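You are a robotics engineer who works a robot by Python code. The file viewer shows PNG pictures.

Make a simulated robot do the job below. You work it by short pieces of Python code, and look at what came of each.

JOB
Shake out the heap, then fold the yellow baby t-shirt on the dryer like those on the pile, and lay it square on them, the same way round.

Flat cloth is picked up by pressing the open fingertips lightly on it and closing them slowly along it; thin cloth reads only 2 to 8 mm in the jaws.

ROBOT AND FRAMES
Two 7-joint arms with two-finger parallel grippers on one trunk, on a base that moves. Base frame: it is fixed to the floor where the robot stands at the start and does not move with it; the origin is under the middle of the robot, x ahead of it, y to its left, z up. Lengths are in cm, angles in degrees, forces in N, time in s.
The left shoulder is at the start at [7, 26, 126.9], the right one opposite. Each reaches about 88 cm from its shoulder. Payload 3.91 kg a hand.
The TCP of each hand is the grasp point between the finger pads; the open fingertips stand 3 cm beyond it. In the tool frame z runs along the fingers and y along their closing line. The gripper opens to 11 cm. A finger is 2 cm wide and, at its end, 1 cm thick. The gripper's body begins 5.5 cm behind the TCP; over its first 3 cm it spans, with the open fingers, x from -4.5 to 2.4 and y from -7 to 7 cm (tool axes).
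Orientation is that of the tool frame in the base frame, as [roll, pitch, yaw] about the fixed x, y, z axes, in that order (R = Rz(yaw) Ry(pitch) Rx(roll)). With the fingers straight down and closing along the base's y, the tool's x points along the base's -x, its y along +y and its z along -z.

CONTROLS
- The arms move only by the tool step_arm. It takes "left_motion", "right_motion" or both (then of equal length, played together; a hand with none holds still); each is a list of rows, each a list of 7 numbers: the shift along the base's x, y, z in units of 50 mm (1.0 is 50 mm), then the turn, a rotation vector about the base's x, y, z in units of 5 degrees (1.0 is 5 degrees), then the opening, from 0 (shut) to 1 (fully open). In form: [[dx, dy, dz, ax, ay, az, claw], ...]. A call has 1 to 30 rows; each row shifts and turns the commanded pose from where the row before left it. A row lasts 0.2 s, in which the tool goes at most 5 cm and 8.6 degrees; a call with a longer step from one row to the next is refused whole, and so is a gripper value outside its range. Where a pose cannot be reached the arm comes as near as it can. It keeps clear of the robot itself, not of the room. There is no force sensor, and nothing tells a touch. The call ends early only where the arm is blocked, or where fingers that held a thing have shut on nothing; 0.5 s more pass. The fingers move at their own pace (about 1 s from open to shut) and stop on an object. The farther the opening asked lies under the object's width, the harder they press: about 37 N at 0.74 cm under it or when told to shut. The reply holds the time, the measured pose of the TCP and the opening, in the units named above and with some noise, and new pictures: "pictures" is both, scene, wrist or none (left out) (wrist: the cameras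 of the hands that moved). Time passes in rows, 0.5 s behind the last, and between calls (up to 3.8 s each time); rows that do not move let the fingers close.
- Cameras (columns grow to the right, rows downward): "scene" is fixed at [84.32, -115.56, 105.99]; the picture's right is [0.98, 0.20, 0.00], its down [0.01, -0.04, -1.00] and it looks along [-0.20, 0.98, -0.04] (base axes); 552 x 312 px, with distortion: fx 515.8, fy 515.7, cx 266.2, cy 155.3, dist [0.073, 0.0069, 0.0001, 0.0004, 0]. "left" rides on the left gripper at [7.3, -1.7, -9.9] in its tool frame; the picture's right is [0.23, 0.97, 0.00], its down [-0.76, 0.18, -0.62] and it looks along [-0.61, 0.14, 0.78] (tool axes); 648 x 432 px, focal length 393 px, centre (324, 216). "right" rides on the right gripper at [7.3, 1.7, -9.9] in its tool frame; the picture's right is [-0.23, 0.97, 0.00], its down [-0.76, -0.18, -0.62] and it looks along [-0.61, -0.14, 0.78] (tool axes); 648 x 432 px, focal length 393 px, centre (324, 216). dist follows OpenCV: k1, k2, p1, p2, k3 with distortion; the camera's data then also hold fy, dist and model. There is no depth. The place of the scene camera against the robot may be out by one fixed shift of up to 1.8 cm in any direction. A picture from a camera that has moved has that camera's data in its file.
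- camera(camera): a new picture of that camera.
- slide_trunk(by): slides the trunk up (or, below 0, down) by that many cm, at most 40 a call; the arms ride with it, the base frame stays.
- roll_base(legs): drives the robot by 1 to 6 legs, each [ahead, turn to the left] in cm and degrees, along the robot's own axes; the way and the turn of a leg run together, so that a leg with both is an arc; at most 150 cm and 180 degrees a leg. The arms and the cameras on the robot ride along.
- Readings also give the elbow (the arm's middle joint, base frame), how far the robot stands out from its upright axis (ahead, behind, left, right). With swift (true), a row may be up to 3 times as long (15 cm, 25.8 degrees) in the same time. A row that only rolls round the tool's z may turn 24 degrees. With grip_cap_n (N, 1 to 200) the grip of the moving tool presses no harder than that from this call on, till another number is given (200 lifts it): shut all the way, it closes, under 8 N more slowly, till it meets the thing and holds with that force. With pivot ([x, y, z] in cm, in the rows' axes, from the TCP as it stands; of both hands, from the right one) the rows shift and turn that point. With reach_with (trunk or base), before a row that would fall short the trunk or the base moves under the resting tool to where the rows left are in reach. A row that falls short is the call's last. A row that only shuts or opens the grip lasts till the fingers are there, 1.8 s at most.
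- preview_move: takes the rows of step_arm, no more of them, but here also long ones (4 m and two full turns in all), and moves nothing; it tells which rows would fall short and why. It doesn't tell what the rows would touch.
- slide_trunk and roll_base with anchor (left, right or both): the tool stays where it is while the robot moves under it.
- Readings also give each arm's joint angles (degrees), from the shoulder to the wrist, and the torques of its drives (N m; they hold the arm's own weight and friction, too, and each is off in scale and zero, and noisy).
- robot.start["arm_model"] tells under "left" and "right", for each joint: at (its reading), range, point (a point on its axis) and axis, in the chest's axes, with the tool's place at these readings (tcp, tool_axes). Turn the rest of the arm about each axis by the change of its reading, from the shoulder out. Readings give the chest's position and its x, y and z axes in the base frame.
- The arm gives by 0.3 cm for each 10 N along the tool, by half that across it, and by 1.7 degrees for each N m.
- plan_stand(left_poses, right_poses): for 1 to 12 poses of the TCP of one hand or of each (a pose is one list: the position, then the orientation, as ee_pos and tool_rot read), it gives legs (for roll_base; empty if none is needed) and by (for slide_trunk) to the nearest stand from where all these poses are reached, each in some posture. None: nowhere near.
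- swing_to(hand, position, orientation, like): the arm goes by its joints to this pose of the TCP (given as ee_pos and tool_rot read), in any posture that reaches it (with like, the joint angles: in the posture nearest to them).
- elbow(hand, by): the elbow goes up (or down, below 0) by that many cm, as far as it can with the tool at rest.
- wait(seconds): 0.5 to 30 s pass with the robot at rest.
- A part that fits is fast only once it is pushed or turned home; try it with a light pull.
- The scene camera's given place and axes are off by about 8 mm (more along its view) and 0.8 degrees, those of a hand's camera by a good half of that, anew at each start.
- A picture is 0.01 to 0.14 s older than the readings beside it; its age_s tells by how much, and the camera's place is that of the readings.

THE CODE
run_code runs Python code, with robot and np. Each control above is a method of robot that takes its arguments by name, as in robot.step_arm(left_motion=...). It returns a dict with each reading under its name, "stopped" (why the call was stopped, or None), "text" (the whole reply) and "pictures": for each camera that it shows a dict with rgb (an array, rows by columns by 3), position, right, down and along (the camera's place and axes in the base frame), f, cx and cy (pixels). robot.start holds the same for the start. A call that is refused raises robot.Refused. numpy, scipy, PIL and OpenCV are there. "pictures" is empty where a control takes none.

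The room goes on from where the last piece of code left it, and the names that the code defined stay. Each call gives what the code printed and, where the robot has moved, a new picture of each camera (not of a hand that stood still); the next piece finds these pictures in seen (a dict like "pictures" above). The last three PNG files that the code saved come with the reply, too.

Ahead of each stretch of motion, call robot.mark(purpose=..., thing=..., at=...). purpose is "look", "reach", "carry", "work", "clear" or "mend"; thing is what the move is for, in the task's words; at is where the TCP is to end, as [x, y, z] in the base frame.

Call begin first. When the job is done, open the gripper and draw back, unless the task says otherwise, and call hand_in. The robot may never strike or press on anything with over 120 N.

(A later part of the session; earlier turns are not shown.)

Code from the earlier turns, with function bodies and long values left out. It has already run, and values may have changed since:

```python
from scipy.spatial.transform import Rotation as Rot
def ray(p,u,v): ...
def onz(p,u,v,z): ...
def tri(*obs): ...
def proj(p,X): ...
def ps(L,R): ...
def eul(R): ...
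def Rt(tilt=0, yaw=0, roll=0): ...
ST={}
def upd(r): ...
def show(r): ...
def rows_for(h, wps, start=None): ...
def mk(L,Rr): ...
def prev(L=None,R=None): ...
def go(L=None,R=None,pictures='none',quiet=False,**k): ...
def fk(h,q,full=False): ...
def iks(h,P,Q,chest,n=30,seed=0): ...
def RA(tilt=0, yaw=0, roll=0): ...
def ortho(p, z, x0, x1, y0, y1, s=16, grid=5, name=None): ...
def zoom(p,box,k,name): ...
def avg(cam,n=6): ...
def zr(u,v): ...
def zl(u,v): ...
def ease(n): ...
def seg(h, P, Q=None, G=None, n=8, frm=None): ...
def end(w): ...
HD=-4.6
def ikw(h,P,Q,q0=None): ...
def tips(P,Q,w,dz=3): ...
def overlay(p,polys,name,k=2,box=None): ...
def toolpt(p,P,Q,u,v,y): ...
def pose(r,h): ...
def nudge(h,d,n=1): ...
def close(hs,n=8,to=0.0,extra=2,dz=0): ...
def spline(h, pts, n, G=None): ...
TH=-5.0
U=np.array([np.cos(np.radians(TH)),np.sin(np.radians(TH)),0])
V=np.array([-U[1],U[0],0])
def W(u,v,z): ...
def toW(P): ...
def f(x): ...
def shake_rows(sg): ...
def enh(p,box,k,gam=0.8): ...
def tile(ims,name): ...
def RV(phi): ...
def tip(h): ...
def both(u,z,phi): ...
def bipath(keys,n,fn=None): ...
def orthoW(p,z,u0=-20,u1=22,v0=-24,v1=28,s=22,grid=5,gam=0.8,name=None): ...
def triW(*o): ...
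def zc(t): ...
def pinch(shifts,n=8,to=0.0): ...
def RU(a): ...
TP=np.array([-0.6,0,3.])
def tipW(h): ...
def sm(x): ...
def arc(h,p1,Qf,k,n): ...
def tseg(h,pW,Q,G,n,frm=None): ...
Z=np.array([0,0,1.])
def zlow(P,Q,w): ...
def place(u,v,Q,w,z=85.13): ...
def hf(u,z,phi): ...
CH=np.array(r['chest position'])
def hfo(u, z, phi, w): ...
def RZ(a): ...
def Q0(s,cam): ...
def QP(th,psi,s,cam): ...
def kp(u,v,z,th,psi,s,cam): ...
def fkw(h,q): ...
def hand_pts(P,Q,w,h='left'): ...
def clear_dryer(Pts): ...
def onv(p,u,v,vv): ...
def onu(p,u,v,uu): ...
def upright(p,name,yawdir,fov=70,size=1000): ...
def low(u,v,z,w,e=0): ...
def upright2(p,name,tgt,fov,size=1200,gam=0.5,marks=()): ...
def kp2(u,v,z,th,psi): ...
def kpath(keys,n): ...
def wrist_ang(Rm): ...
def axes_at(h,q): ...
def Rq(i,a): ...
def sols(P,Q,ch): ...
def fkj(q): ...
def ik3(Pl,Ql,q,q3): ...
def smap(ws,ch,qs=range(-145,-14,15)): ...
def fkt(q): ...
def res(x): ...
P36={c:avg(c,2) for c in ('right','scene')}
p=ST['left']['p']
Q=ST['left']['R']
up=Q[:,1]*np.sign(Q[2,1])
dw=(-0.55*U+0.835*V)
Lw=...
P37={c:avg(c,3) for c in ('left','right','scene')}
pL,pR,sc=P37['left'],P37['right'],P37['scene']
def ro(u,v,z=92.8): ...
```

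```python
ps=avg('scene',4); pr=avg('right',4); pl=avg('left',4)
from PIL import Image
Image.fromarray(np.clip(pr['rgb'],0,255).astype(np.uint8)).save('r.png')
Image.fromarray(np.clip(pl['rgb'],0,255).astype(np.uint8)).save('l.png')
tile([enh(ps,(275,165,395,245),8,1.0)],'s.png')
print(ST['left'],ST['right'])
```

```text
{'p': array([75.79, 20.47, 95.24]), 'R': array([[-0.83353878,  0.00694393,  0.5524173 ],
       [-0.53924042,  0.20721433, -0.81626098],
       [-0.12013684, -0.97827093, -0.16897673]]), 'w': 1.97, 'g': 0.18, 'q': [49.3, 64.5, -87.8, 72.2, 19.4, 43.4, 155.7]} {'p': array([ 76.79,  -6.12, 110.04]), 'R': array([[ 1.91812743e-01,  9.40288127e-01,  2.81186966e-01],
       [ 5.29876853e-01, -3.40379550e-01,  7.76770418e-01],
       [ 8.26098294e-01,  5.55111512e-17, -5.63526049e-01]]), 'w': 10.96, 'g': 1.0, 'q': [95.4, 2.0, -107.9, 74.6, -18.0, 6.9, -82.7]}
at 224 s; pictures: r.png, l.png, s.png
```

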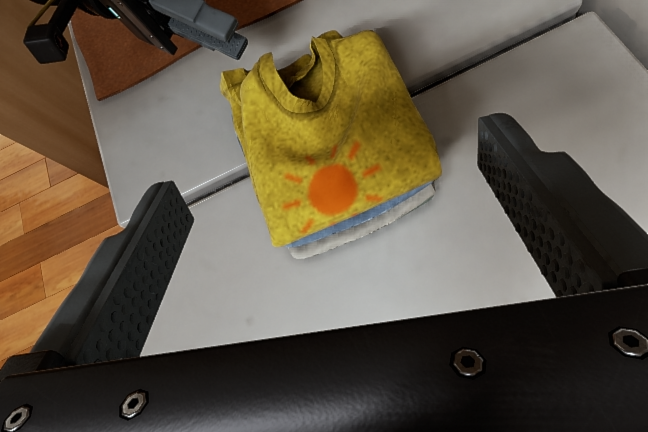

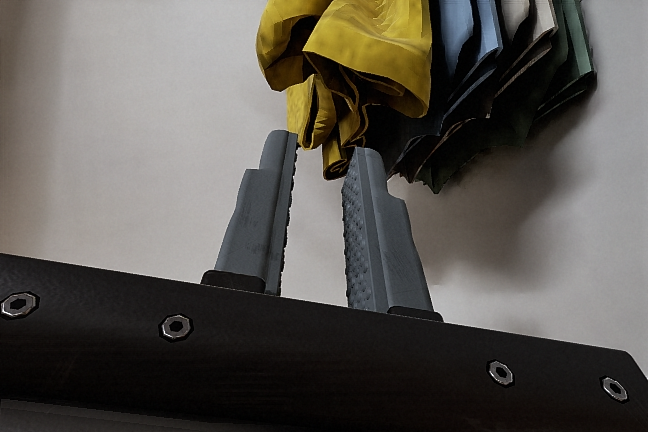

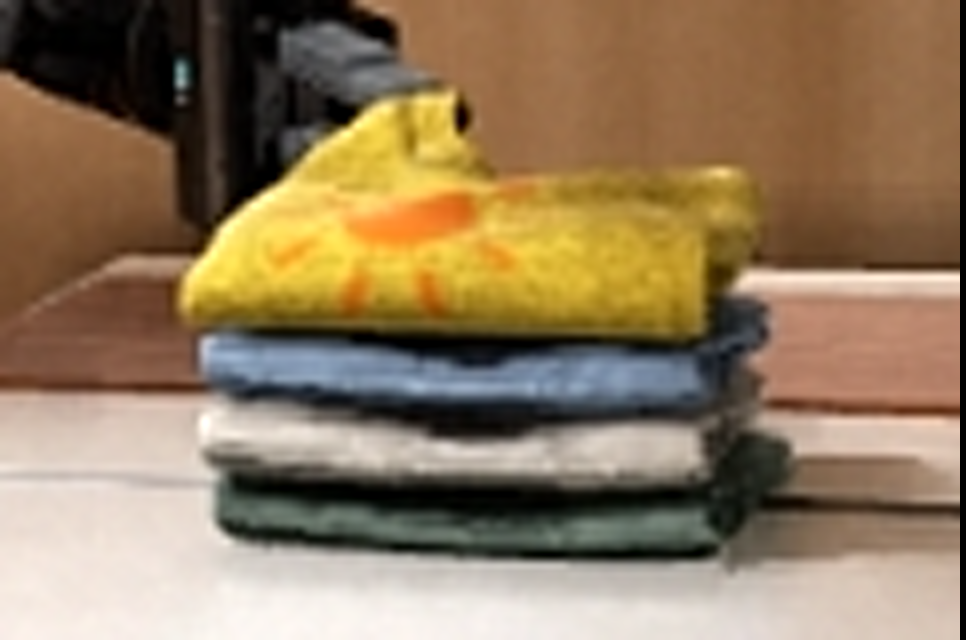

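```python
tile([enh(pr,(200,10,460,270),4,0.8)],'r.png')
tile([enh(pl,(230,0,620,260),3,0.6)],'l.png')
orthoW(pr,94,-4,22,20,50,s=34,name='a.png')
print(TP, HD, CH)
print(toW(pr['position']), toW(pl['position']))
```

```text
[-0.6  0.   3. ] -4.6 [ 13.66 -17.9  127.66]
[  7.63288809  15.67489775 121.65      ] [-8.1561565 49.1662365 97.76     ]
at 224 s; pictures: r.png, l.png, a.png
```

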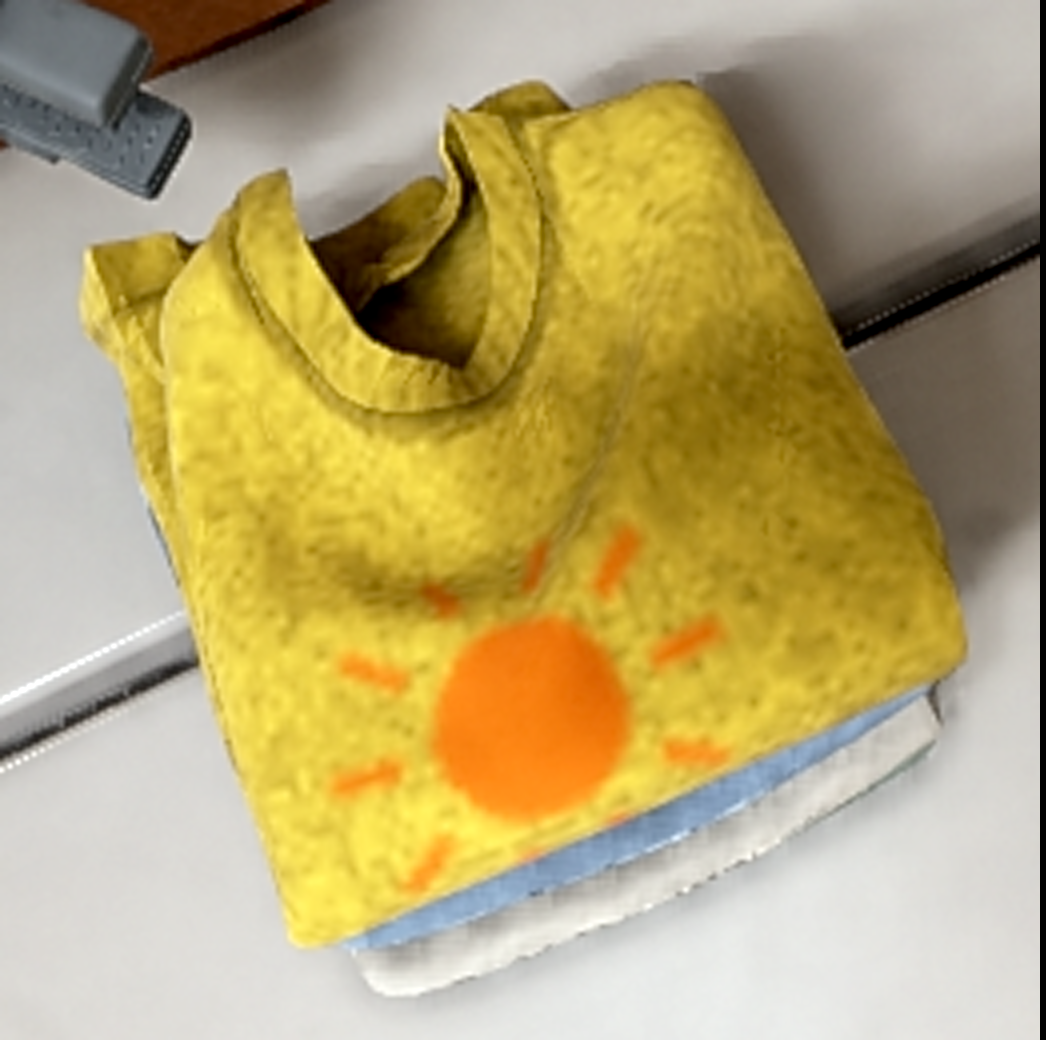

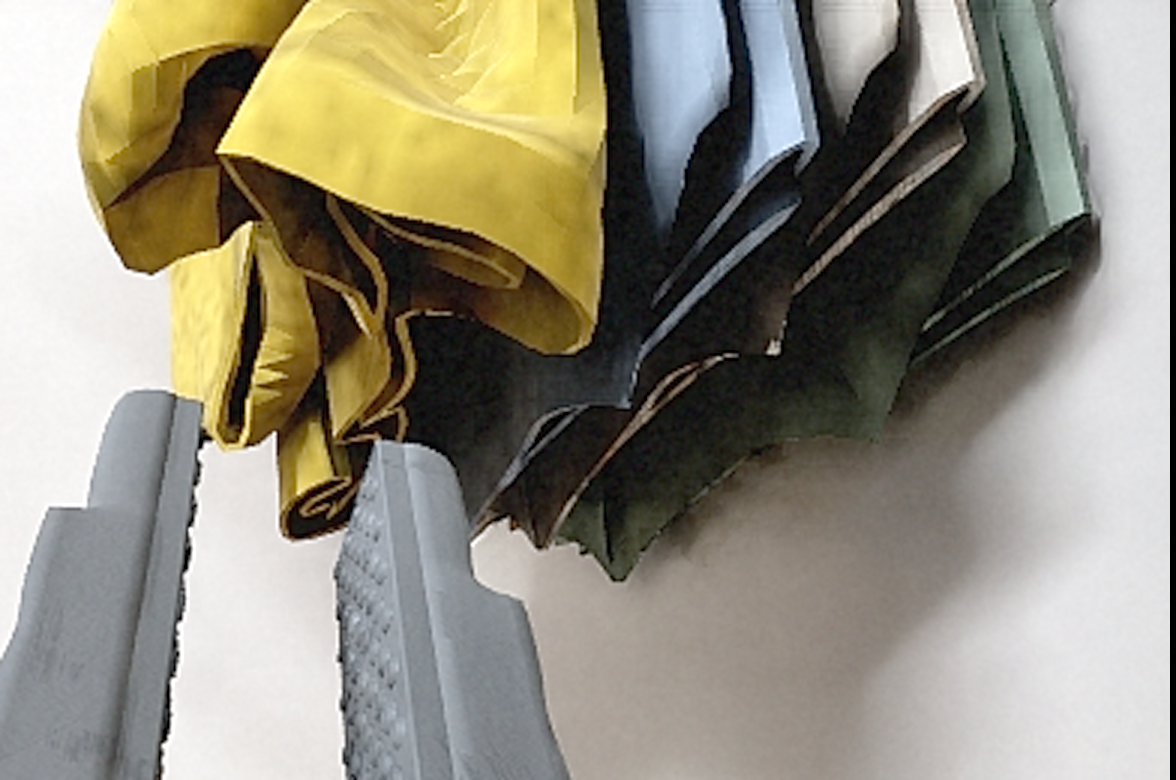

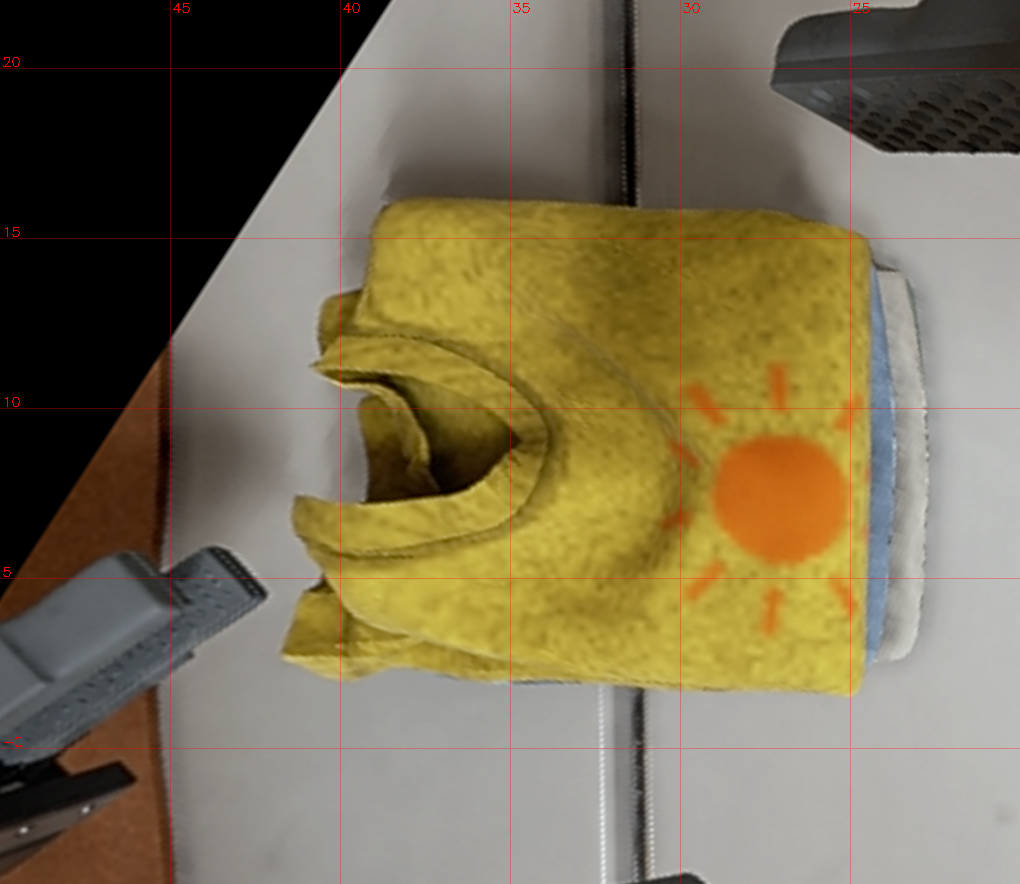

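```python
def Lp(x,y): return (pl,230+x/3,y/3)
def Rp(x,y): return (pr,200+x/4,10+y/4)
for n,a,b in [('apex-a',Lp(220,152),Rp(165,232)),('apex-b',Lp(220,152),Rp(88,248)),('bot-b',Lp(585,348),Rp(88,248)),('bot-c',Lp(585,348),Rp(85,320)),('collar near',Lp(150,273),Rp(285,172)),('collar near2',Lp(125,268),Rp(285,172)),('collar far',Lp(230,447),Rp(452,107)),('hem far',Lp(290,538),Rp(535,82))]:
    print(n,triW(a,b))
im=enh(pl,(230,0,620,260),3,0.6)
im=im if isinstance(im,Image.Image) else Image.fromarray(im)
im.rotate(-90,expand=True).save('l.png')
```

```text
apex-a (array([ 4.7 , 40.03, 95.39]), [0.18, 0.18])
apex-b (array([ 3.21, 40.78, 95.48]), [0.46, 0.46])
bot-b (array([ 2.45, 43.68, 92.02]), [0.16, 0.16])
bot-c (array([ 2.08, 43.08, 91.58]), [0.98, 0.98])
collar near (array([ 7.59, 39.9 , 95.88]), [0.4, 0.4])
collar near2 (array([ 7.64, 39.74, 96.18]), [0.49, 0.49])
collar far (array([11.45, 41.09, 94.17]), [0.4, 0.4])
hem far (array([13.59, 42.11, 92.68]), [0.44, 0.44])
at 224 s; pictures: l.png
```

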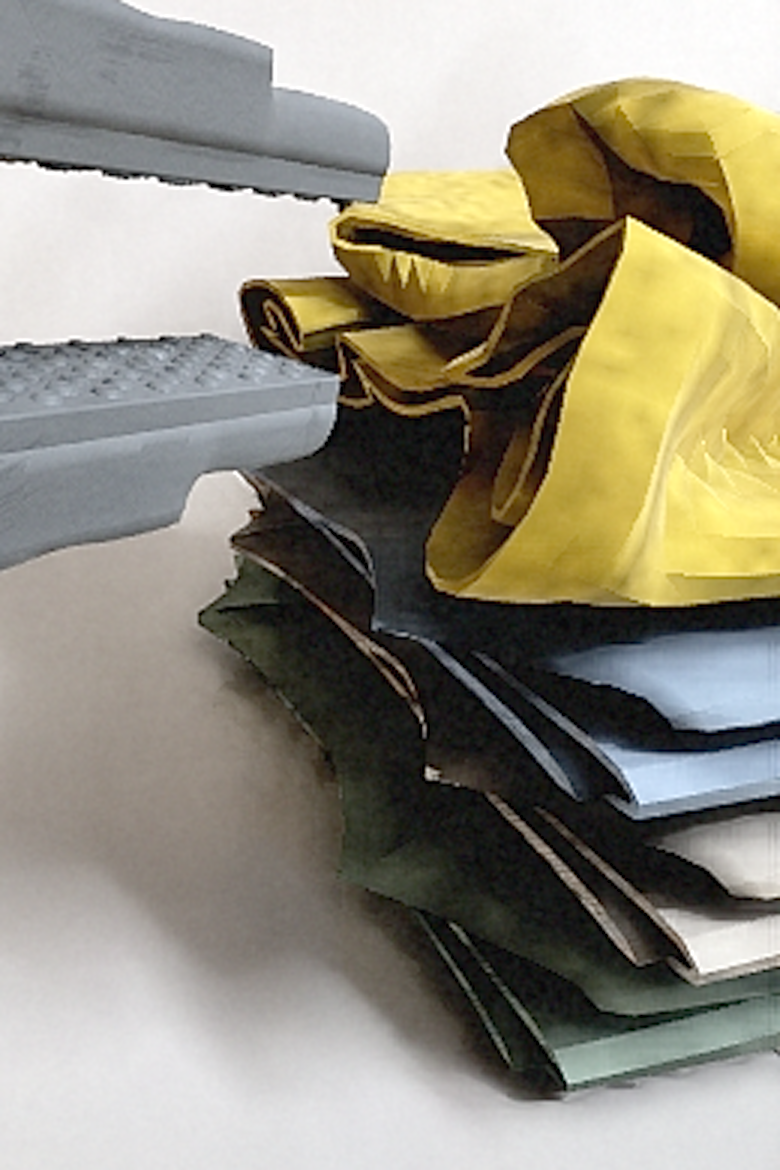

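```python
R0=ST['left']['R']
print('tip',toW(tip('left')).round(2))
# level the paddle, fingers 14 deg down
def QF(az,dn):
    zt=np.cos(np.radians(dn))*(np.cos(np.radians(az))*U+np.sin(np.radians(az))*V)-np.sin(np.radians(dn))*Z
    xt=np.sin(np.radians(az))*U-np.cos(np.radians(az))*V
    return np.stack([xt,np.cross(zt,xt),zt],1)
az=np.degrees(np.arctan2(R0[:,2]@V,R0[:,2]@U));print(az)
Q1=QF(az,14);print(Q1.round(2),np.degrees(Rot.from_matrix(Q1@R0.T).magnitude()))
def tp(u,v,z,Q): return W(u,v,z)-3*Q[:,2]
pts=[(tp(5.4,43.5,98,R0),R0,0.1),(tp(7,40,99.6,Q1),Q1,0),(tp(8,36.8,99,Q1),Q1,0),(tp(7.7,37,97.2,Q1),Q1,0),(tp(6.1,38,94.3,Q1),Q1,0),(tp(5.9,38.1,93.4,Q1),Q1,0)]
L=spline('left',pts,20)
print(ikw('left',pts[-1][0],Q1),ikw('left',pts[2][0],Q1))
H=hand_pts(pts[-1][0],Q1,0);print(H[12:20].round(1),H[:,2].min())
print(prev(L,None))
```

```text
tip [ 5.62 44.18 94.73]
-50.91121241404857
[[-0.83 -0.14  0.54]
 [-0.56  0.2  -0.8 ]
 [-0.   -0.97 -0.24]] 8.200050946699914
(array([ 21.,  48., -16.,  78., -47.,  24., 124.]), 0.0, array([ 37.,  34., 105.])) (array([ 26.,  49., -16.,  83., -49.,  19., 131.]), 0.0, array([ 39.,  34., 106.]))
[[ 5.300e+00  4.600e+01  1.022e+02]
 [ 3.400e+00  4.830e+01  1.030e+02]
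 [ 3.100e+00  4.870e+01  8.870e+01]
 [ 1.300e+00  5.090e+01  8.940e+01]
 [-1.000e-01  4.170e+01  1.022e+02]
 [-1.900e+00  4.390e+01  1.030e+02]
 [-2.200e+00  4.430e+01  8.870e+01]
 [-4.100e+00  4.660e+01  8.940e+01]] 88.66426602866521
every row is in reach
{'stopped': None, 'text': 'every row is in reach', 'every row is in reach': '', 'pictures': {}}
at 224 s; pictures: scene
```

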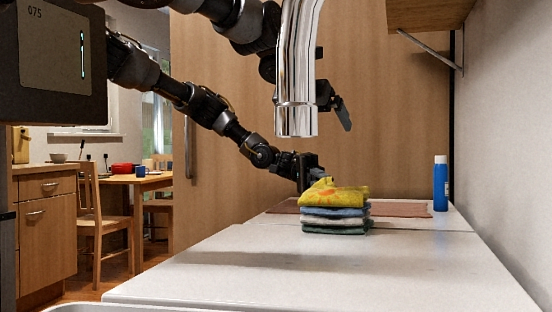

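```python
robot.mark(purpose='work',thing='yellow baby t-shirt: smooth its shoulder flat on the pile',at=[float(x) for x in pts[-1][0]])
r=go(L,None)
print('cmd',pts[-1][0].round(2),'tip',toW(tip('left')).round(2))
def look3(z=93.5):
    global ps,pr,pl
    ps=avg('scene',3); pr=avg('right',3); pl=avg('left',3)
    tile([enh(ps,(275,165,395,245),8,1.0)],'s.png')
    orthoW(pr,z,-4,22,20,50,s=34,name='a.png')
    upright2(pl,'l.png',W(7,38,93),60,size=1000,gam=0.6)
look3()
```

```text
t 228.6 stopped None
left [75.6, 14.32, 94.1] [-103.7, -0.1, -146.0] w 0.0 q [51.7, 63.2, -89.1, 81.7, 11.9, 31.4, 157.2] elb [40.9, 38.5, 115.7]
right [76.82, -6.14, 110.02] [180.0, -55.7, 70.0] w 10.96 q [95.5, 2.0, -107.9, 74.6, -18.0, 6.9, -82.6] elb [56.3, -45.9, 130.6]
base [13.64, -17.77, -4.6] chest [13.66, -17.87, 127.93]
cmd [75.57 14.35 94.13] tip [ 5.93 38.06 93.39]
at 229 s; pictures: scene, left, s.png, a.png, l.png
```

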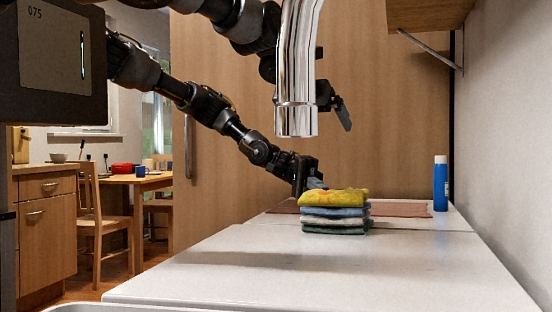

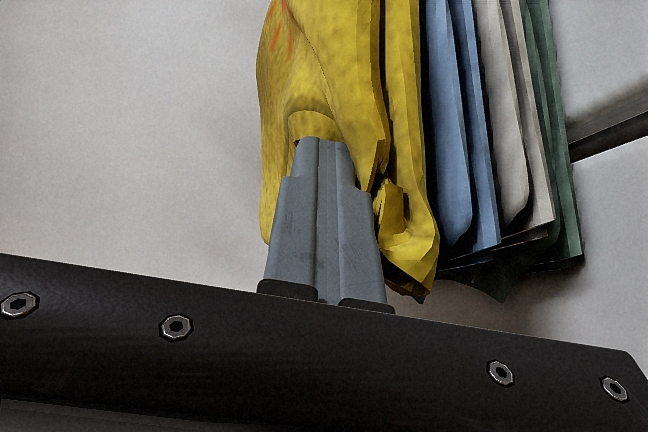

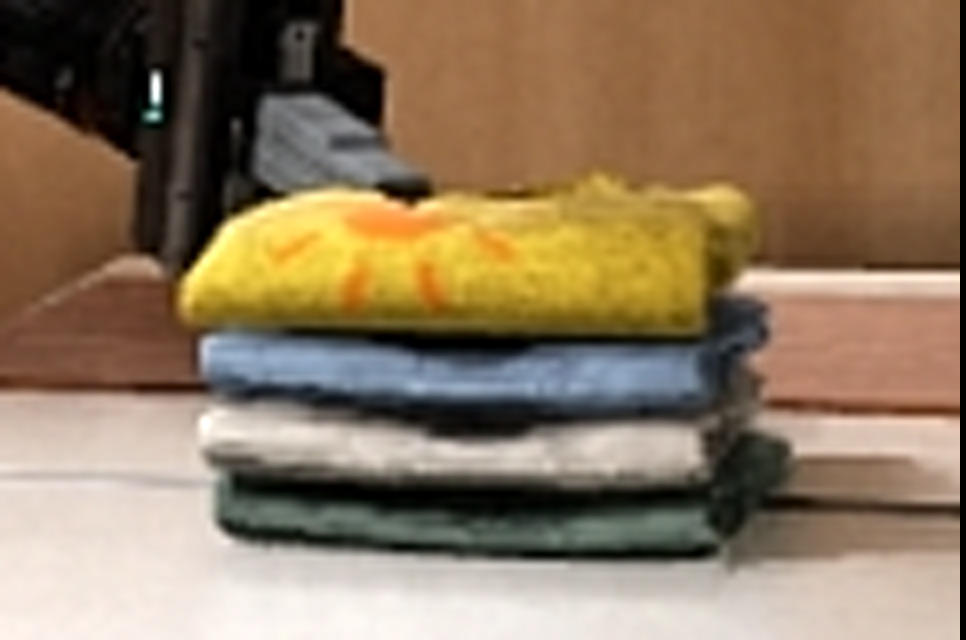

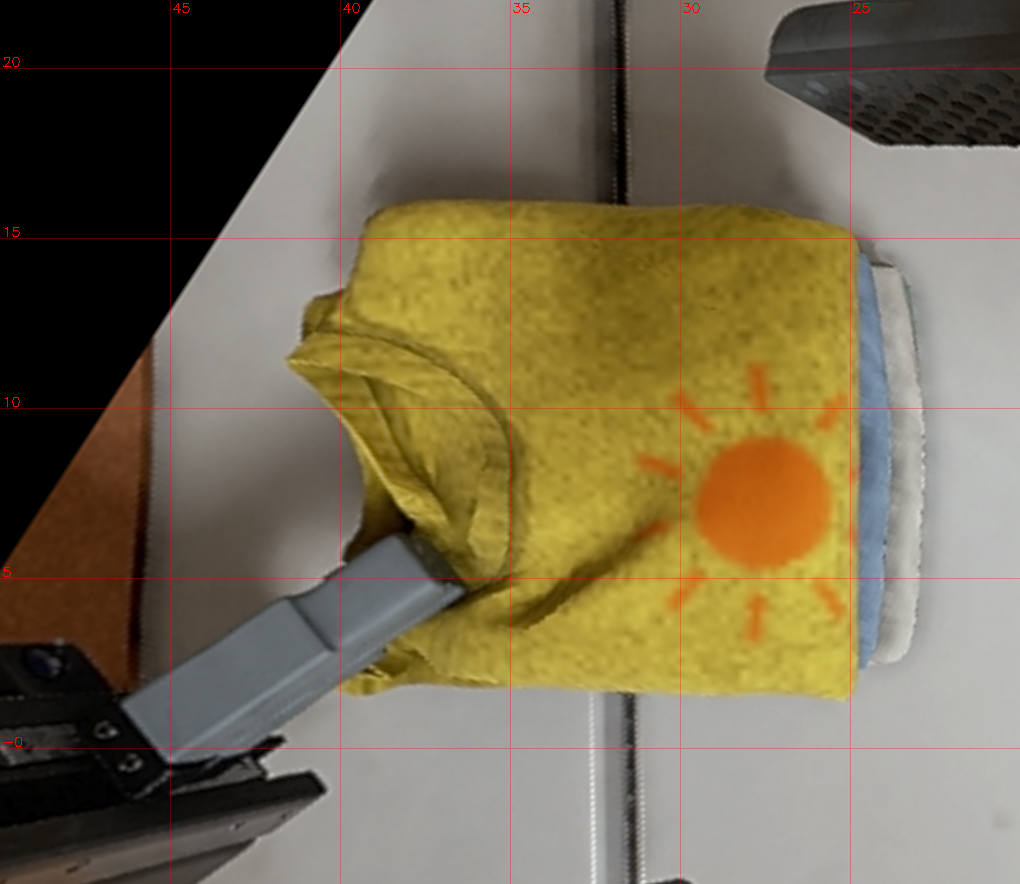

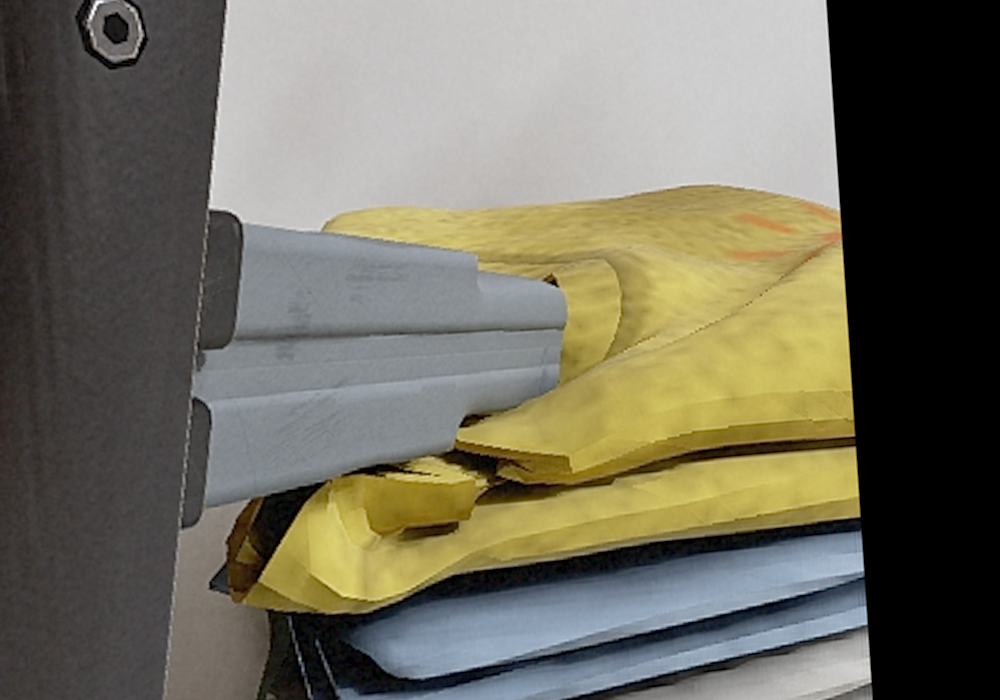

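```python
P2=tp(5.7,39.4,92.5,Q1)
robot.mark(purpose='work',thing='yellow baby t-shirt: smooth its shoulder flat on the pile',at=[float(x) for x in P2])
r=go(spline('left',[(tp(5.8,38.6,92.8,Q1),Q1,0),(P2,Q1,0)],6),None)
print('cmd',P2.round(2),'tip',toW(tip('left')).round(2), r['left_joint torques'])
look3(92.8)
```

```text
t 230.1 stopped None
left [75.53, 15.47, 93.51] [-104.1, -0.1, -145.7] w 0.0 q [50.8, 63.3, -88.7, 79.7, 12.2, 33.1, 157.3] elb [40.7, 38.5, 115.5]
right [76.77, -6.22, 110.06] [180.0, -55.7, 70.0] w 10.96 q [95.5, 2.0, -107.9, 74.6, -18.0, 6.9, -82.7] elb [56.3, -45.9, 130.6]
base [13.64, -17.77, -4.6] chest [13.59, -17.95, 127.93]
cmd [75.48 15.66 93.23] tip [ 5.77 39.22 92.78] [7.2, 16.95, 3.83, -1.55, 0.62, -0.44, 0.16]
at 230 s; pictures: scene, left, s.png, a.png, l.png
```

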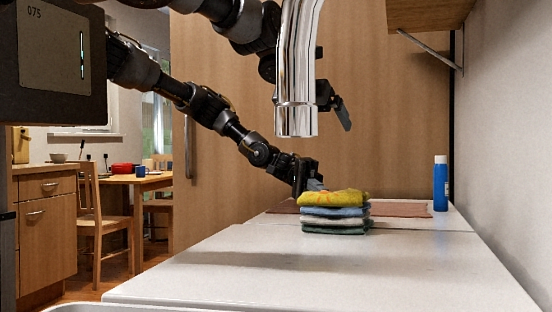

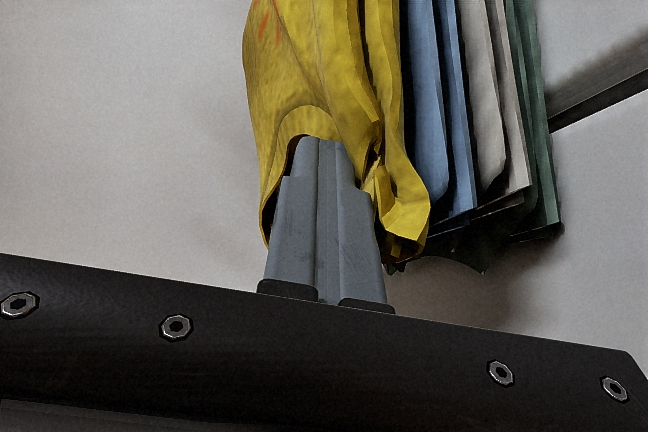

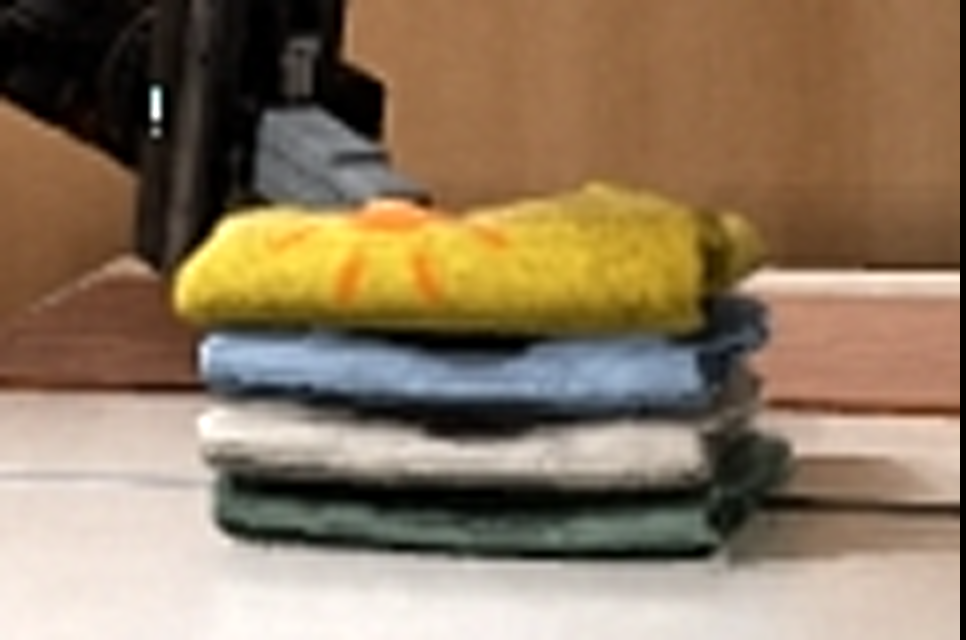

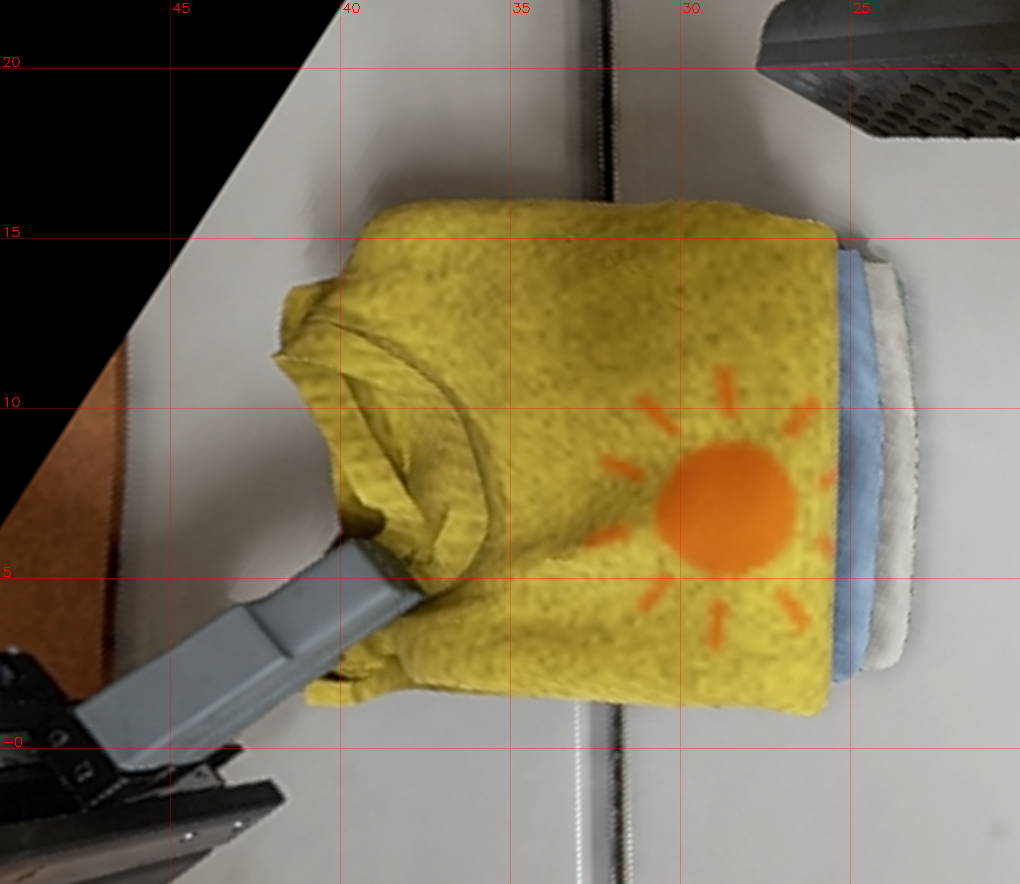

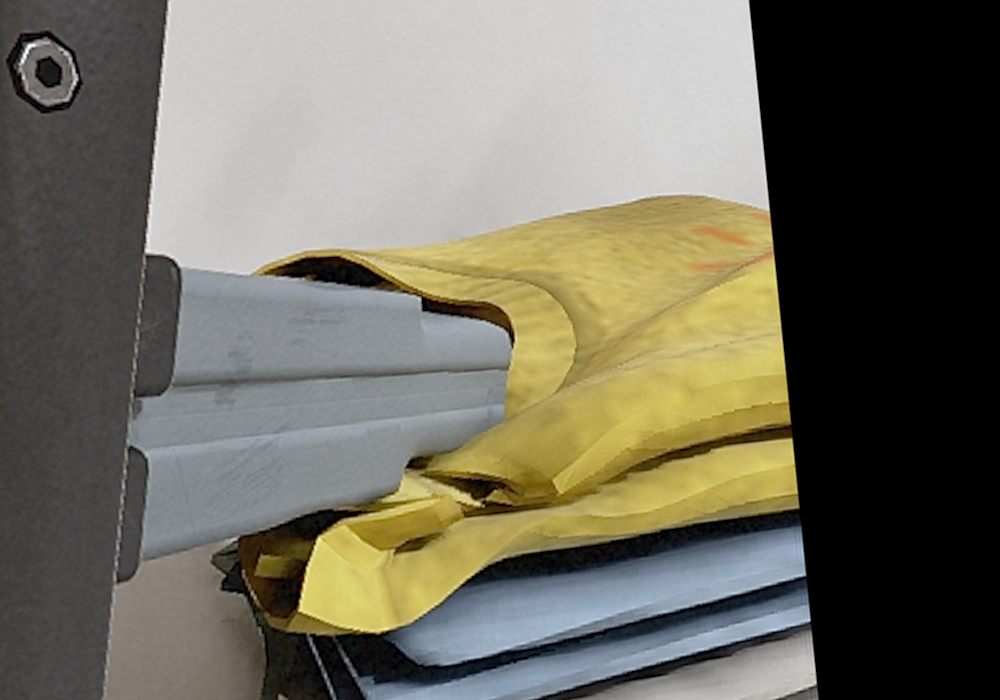

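```python
P3=tp(4.5,42,99,Q1)
robot.mark(purpose='clear',thing='yellow baby t-shirt on the pile',at=[float(x) for x in P3])
r=go(spline('left',[(tp(5.6,39.6,95,Q1),Q1,0),(P3,Q1,0)],8),None)
look3(92.8)
```

```text
t 232.3 stopped None
left [74.46, 18.55, 99.44] [-104.2, 0.3, -146.0] w 0.0 q [57.4, 71.2, -90.3, 86.5, 8.6, 34.0, 159.4] elb [38.3, 41.1, 119.7]
right [76.81, -6.14, 110.03] [180.0, -55.7, 70.0] w 10.96 q [95.5, 2.0, -107.9, 74.6, -18.0, 6.9, -82.6] elb [56.3, -45.9, 130.6]
base [13.64, -17.77, -4.6] chest [13.65, -17.87, 127.91]
at 232 s; pictures: scene, left, s.png, a.png, l.png
```

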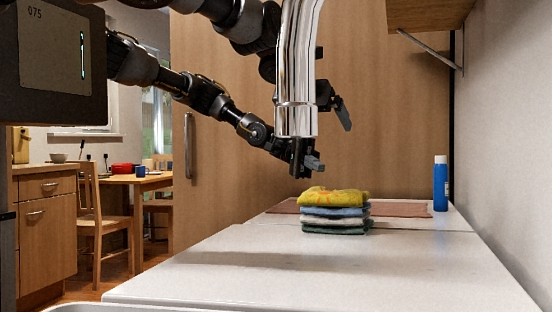

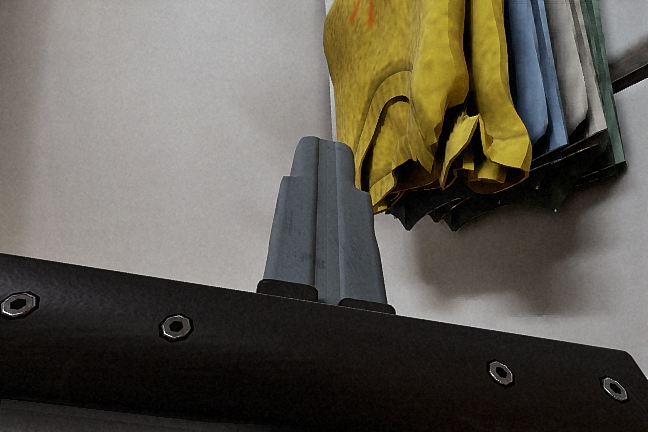

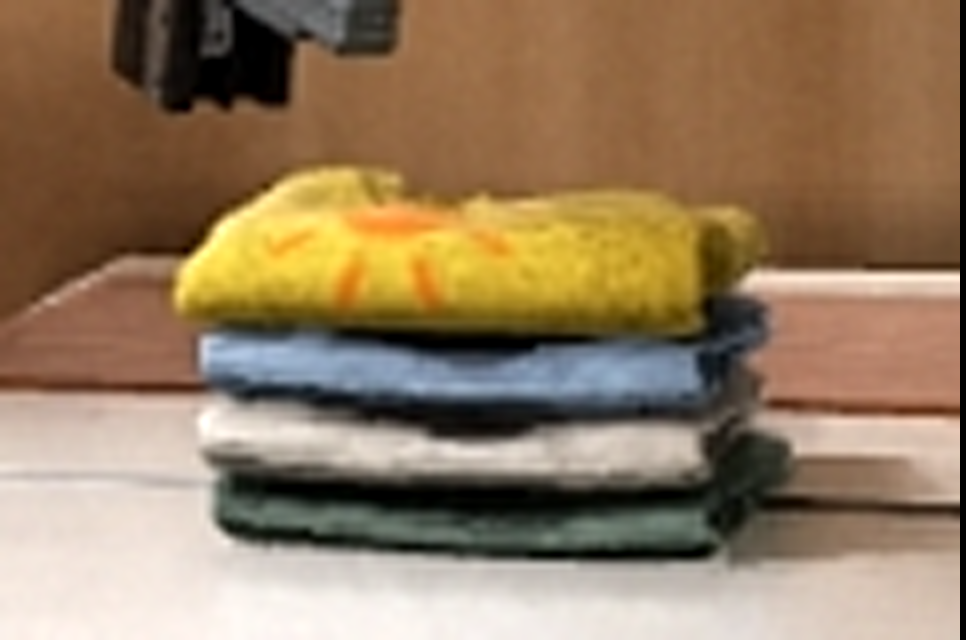

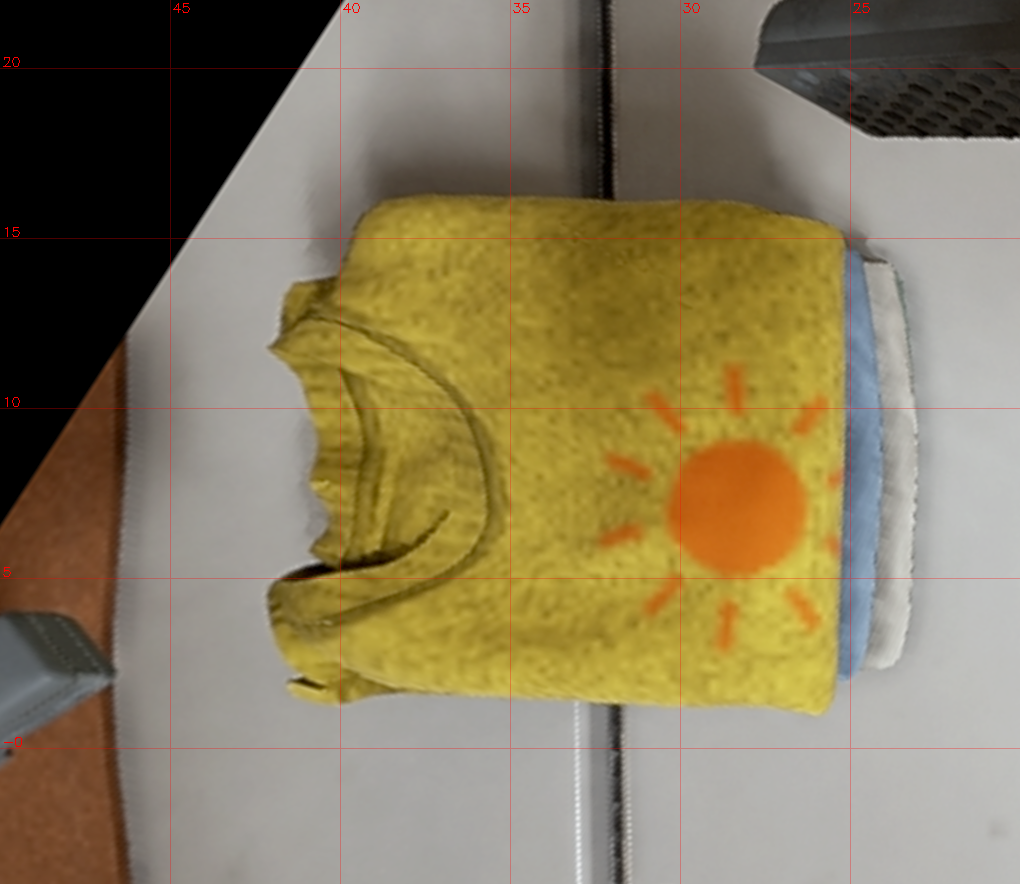

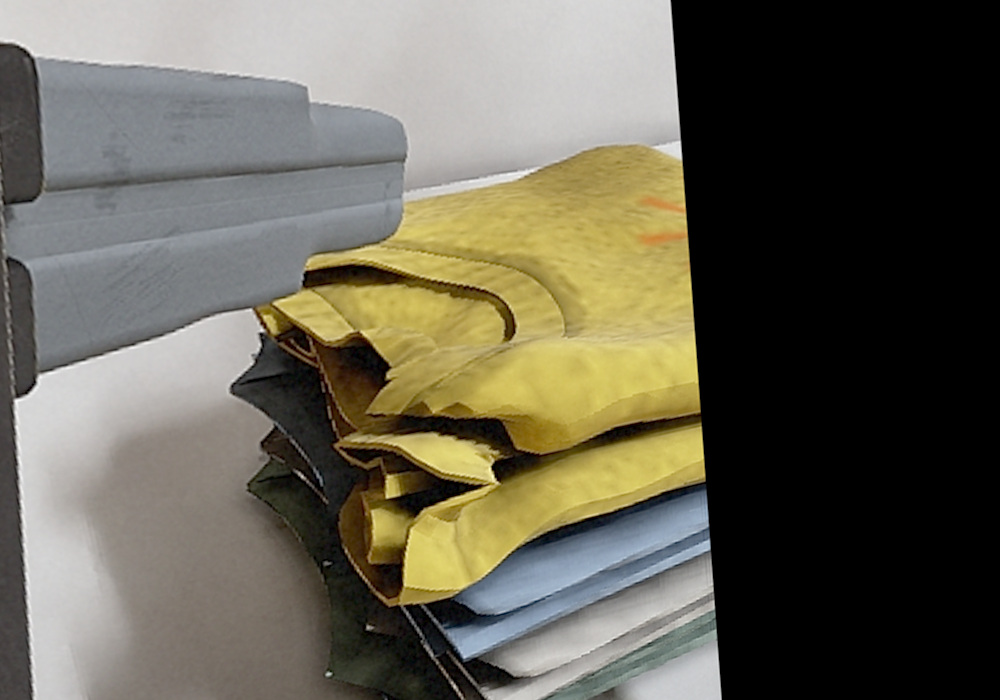

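```python
PL=W(-14,50,110); PR=W(-10,3,114)
QL=QF(az+15,30); QR=RA(45,TH+55)
L=seg('left',PL,QL,1.0,12); Rr=seg('right',PR,QR,1.0,12)
print(PL.round(1),PR.round(1),ikw('left',PL,QL),ikw('right',PR,QR))
print(prev(L,Rr)['text'])
for P,Q,g,_ in L[::3]:
    H=hand_pts(P,Q,11*g);print(H[:,2].min().round(1),end=' ')
```

```text
[ 58.4  25.5 110. ] [ 58.3 -21.6 114. ] (array([ 66., 107., -84., 125., -14.,  14., 167.]), 0.0, array([ 19.,  45., 131.])) (array([108.,  22., -98., 133., -52., -26., -36.]), 0.0, array([ 52., -58., 139.]))
every row is in reach
every row is in reach
94.6 97.7 100.6 102.2
at 232 s; pictures: scene
```

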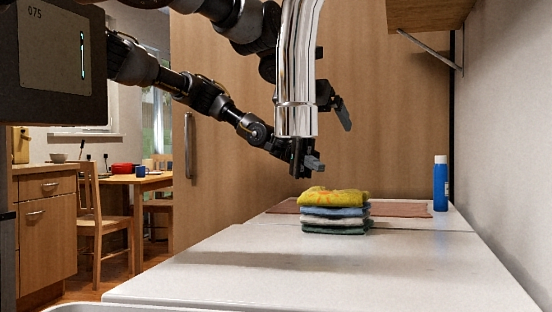

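```python
robot.mark(purpose='clear',thing='yellow baby t-shirt on the pile',at=[float(x) for x in PL])
r=go(L,Rr)
ps=avg('scene',4); pr=avg('right',3); pl=avg('left',3)
tile([enh(ps,(275,165,395,245),8,1.0)],'s.png')
orthoW(pr,92.8,-4,22,20,50,s=34,name='a.png')
```

```text
t 235.1 stopped None
left [58.3, 25.57, 109.98] [-120.1, -0.1, -130.8] w 10.99 q [64.5, 106.7, -84.3, 124.6, -12.9, 13.7, 166.5] elb [18.8, 45.0, 131.7]
right [58.29, -21.64, 114.01] [179.7, -45.4, 50.1] w 10.96 q [115.2, 20.1, -108.9, 133.4, -41.0, -27.2, -37.2] elb [51.0, -57.4, 142.6]
base [13.64, -17.77, -4.6] chest [13.57, -17.87, 127.99]
at 235 s; pictures: scene, right, left, s.png, a.png
```

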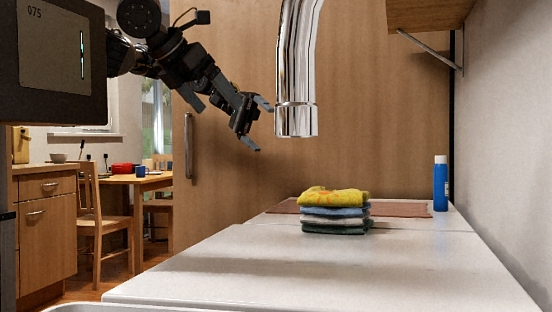

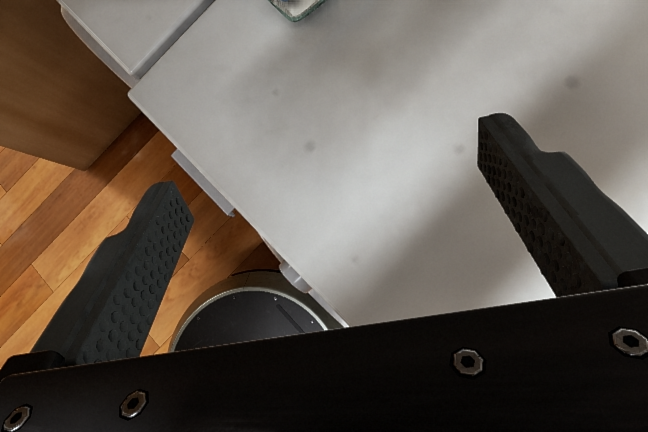

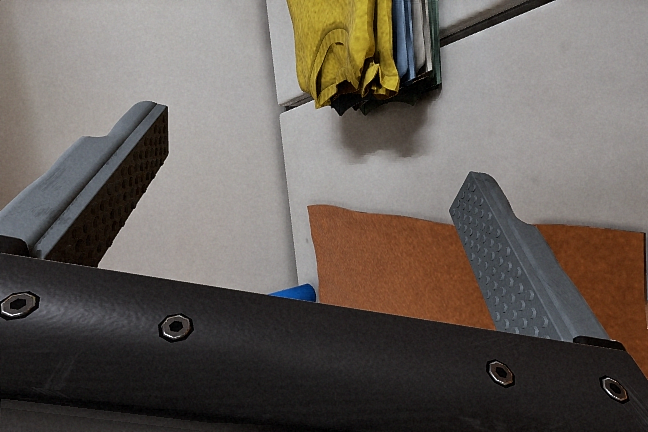

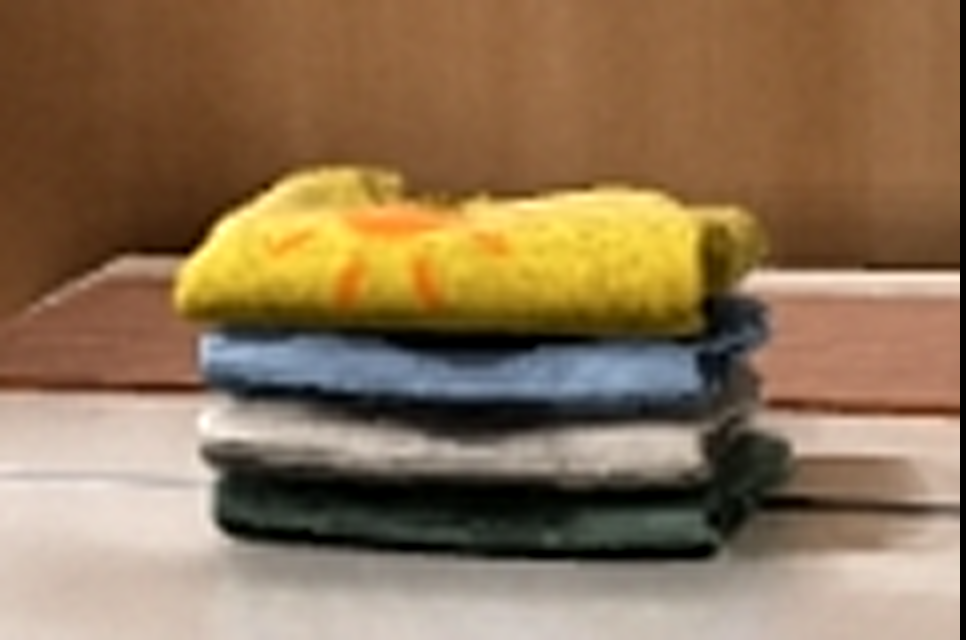

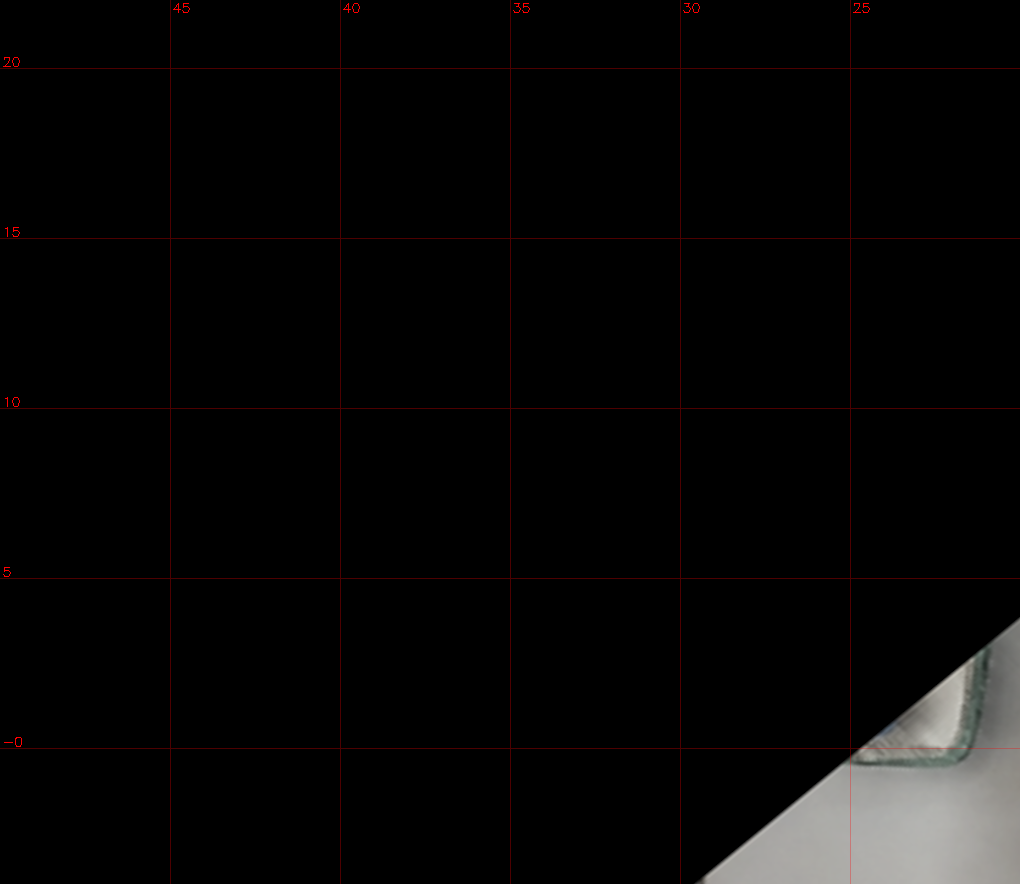

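```python
p0=robot.start['pictures']['scene']
a=enh(p0,(200,130,480,290),4,1.0); b=enh(ps,(200,130,480,290),4,1.0)
a=np.array(a);b=np.array(b)
Image.fromarray(np.vstack([a,b]).astype(np.uint8)).save('cmp.png')
```

```text
at 235 s; pictures: cmp.png
```

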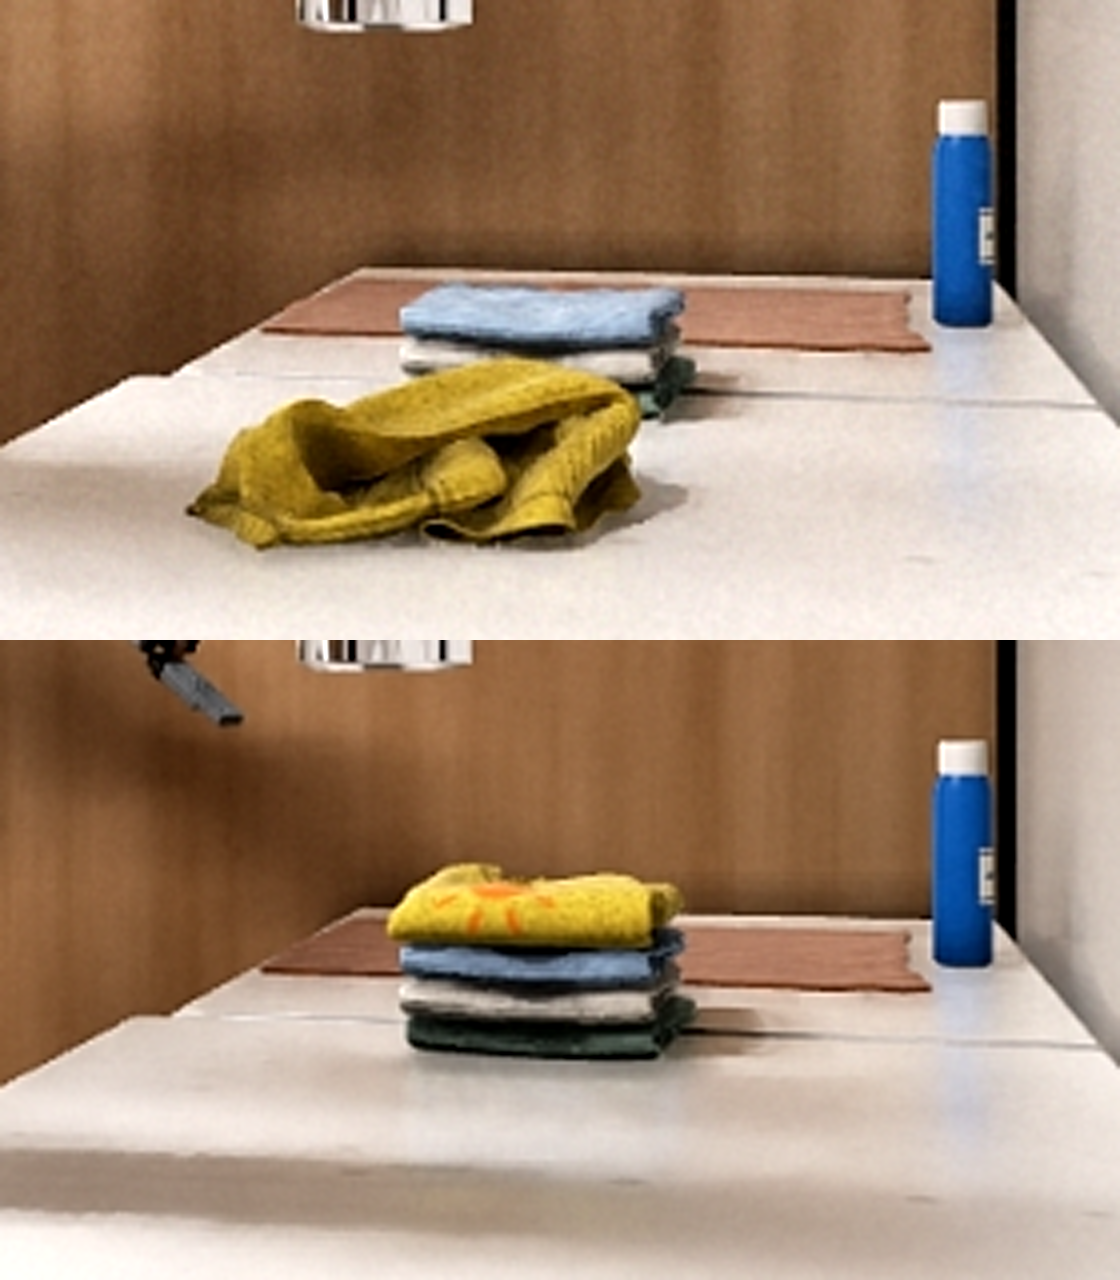

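Request:
hand_in()

```text
Handed in.
```

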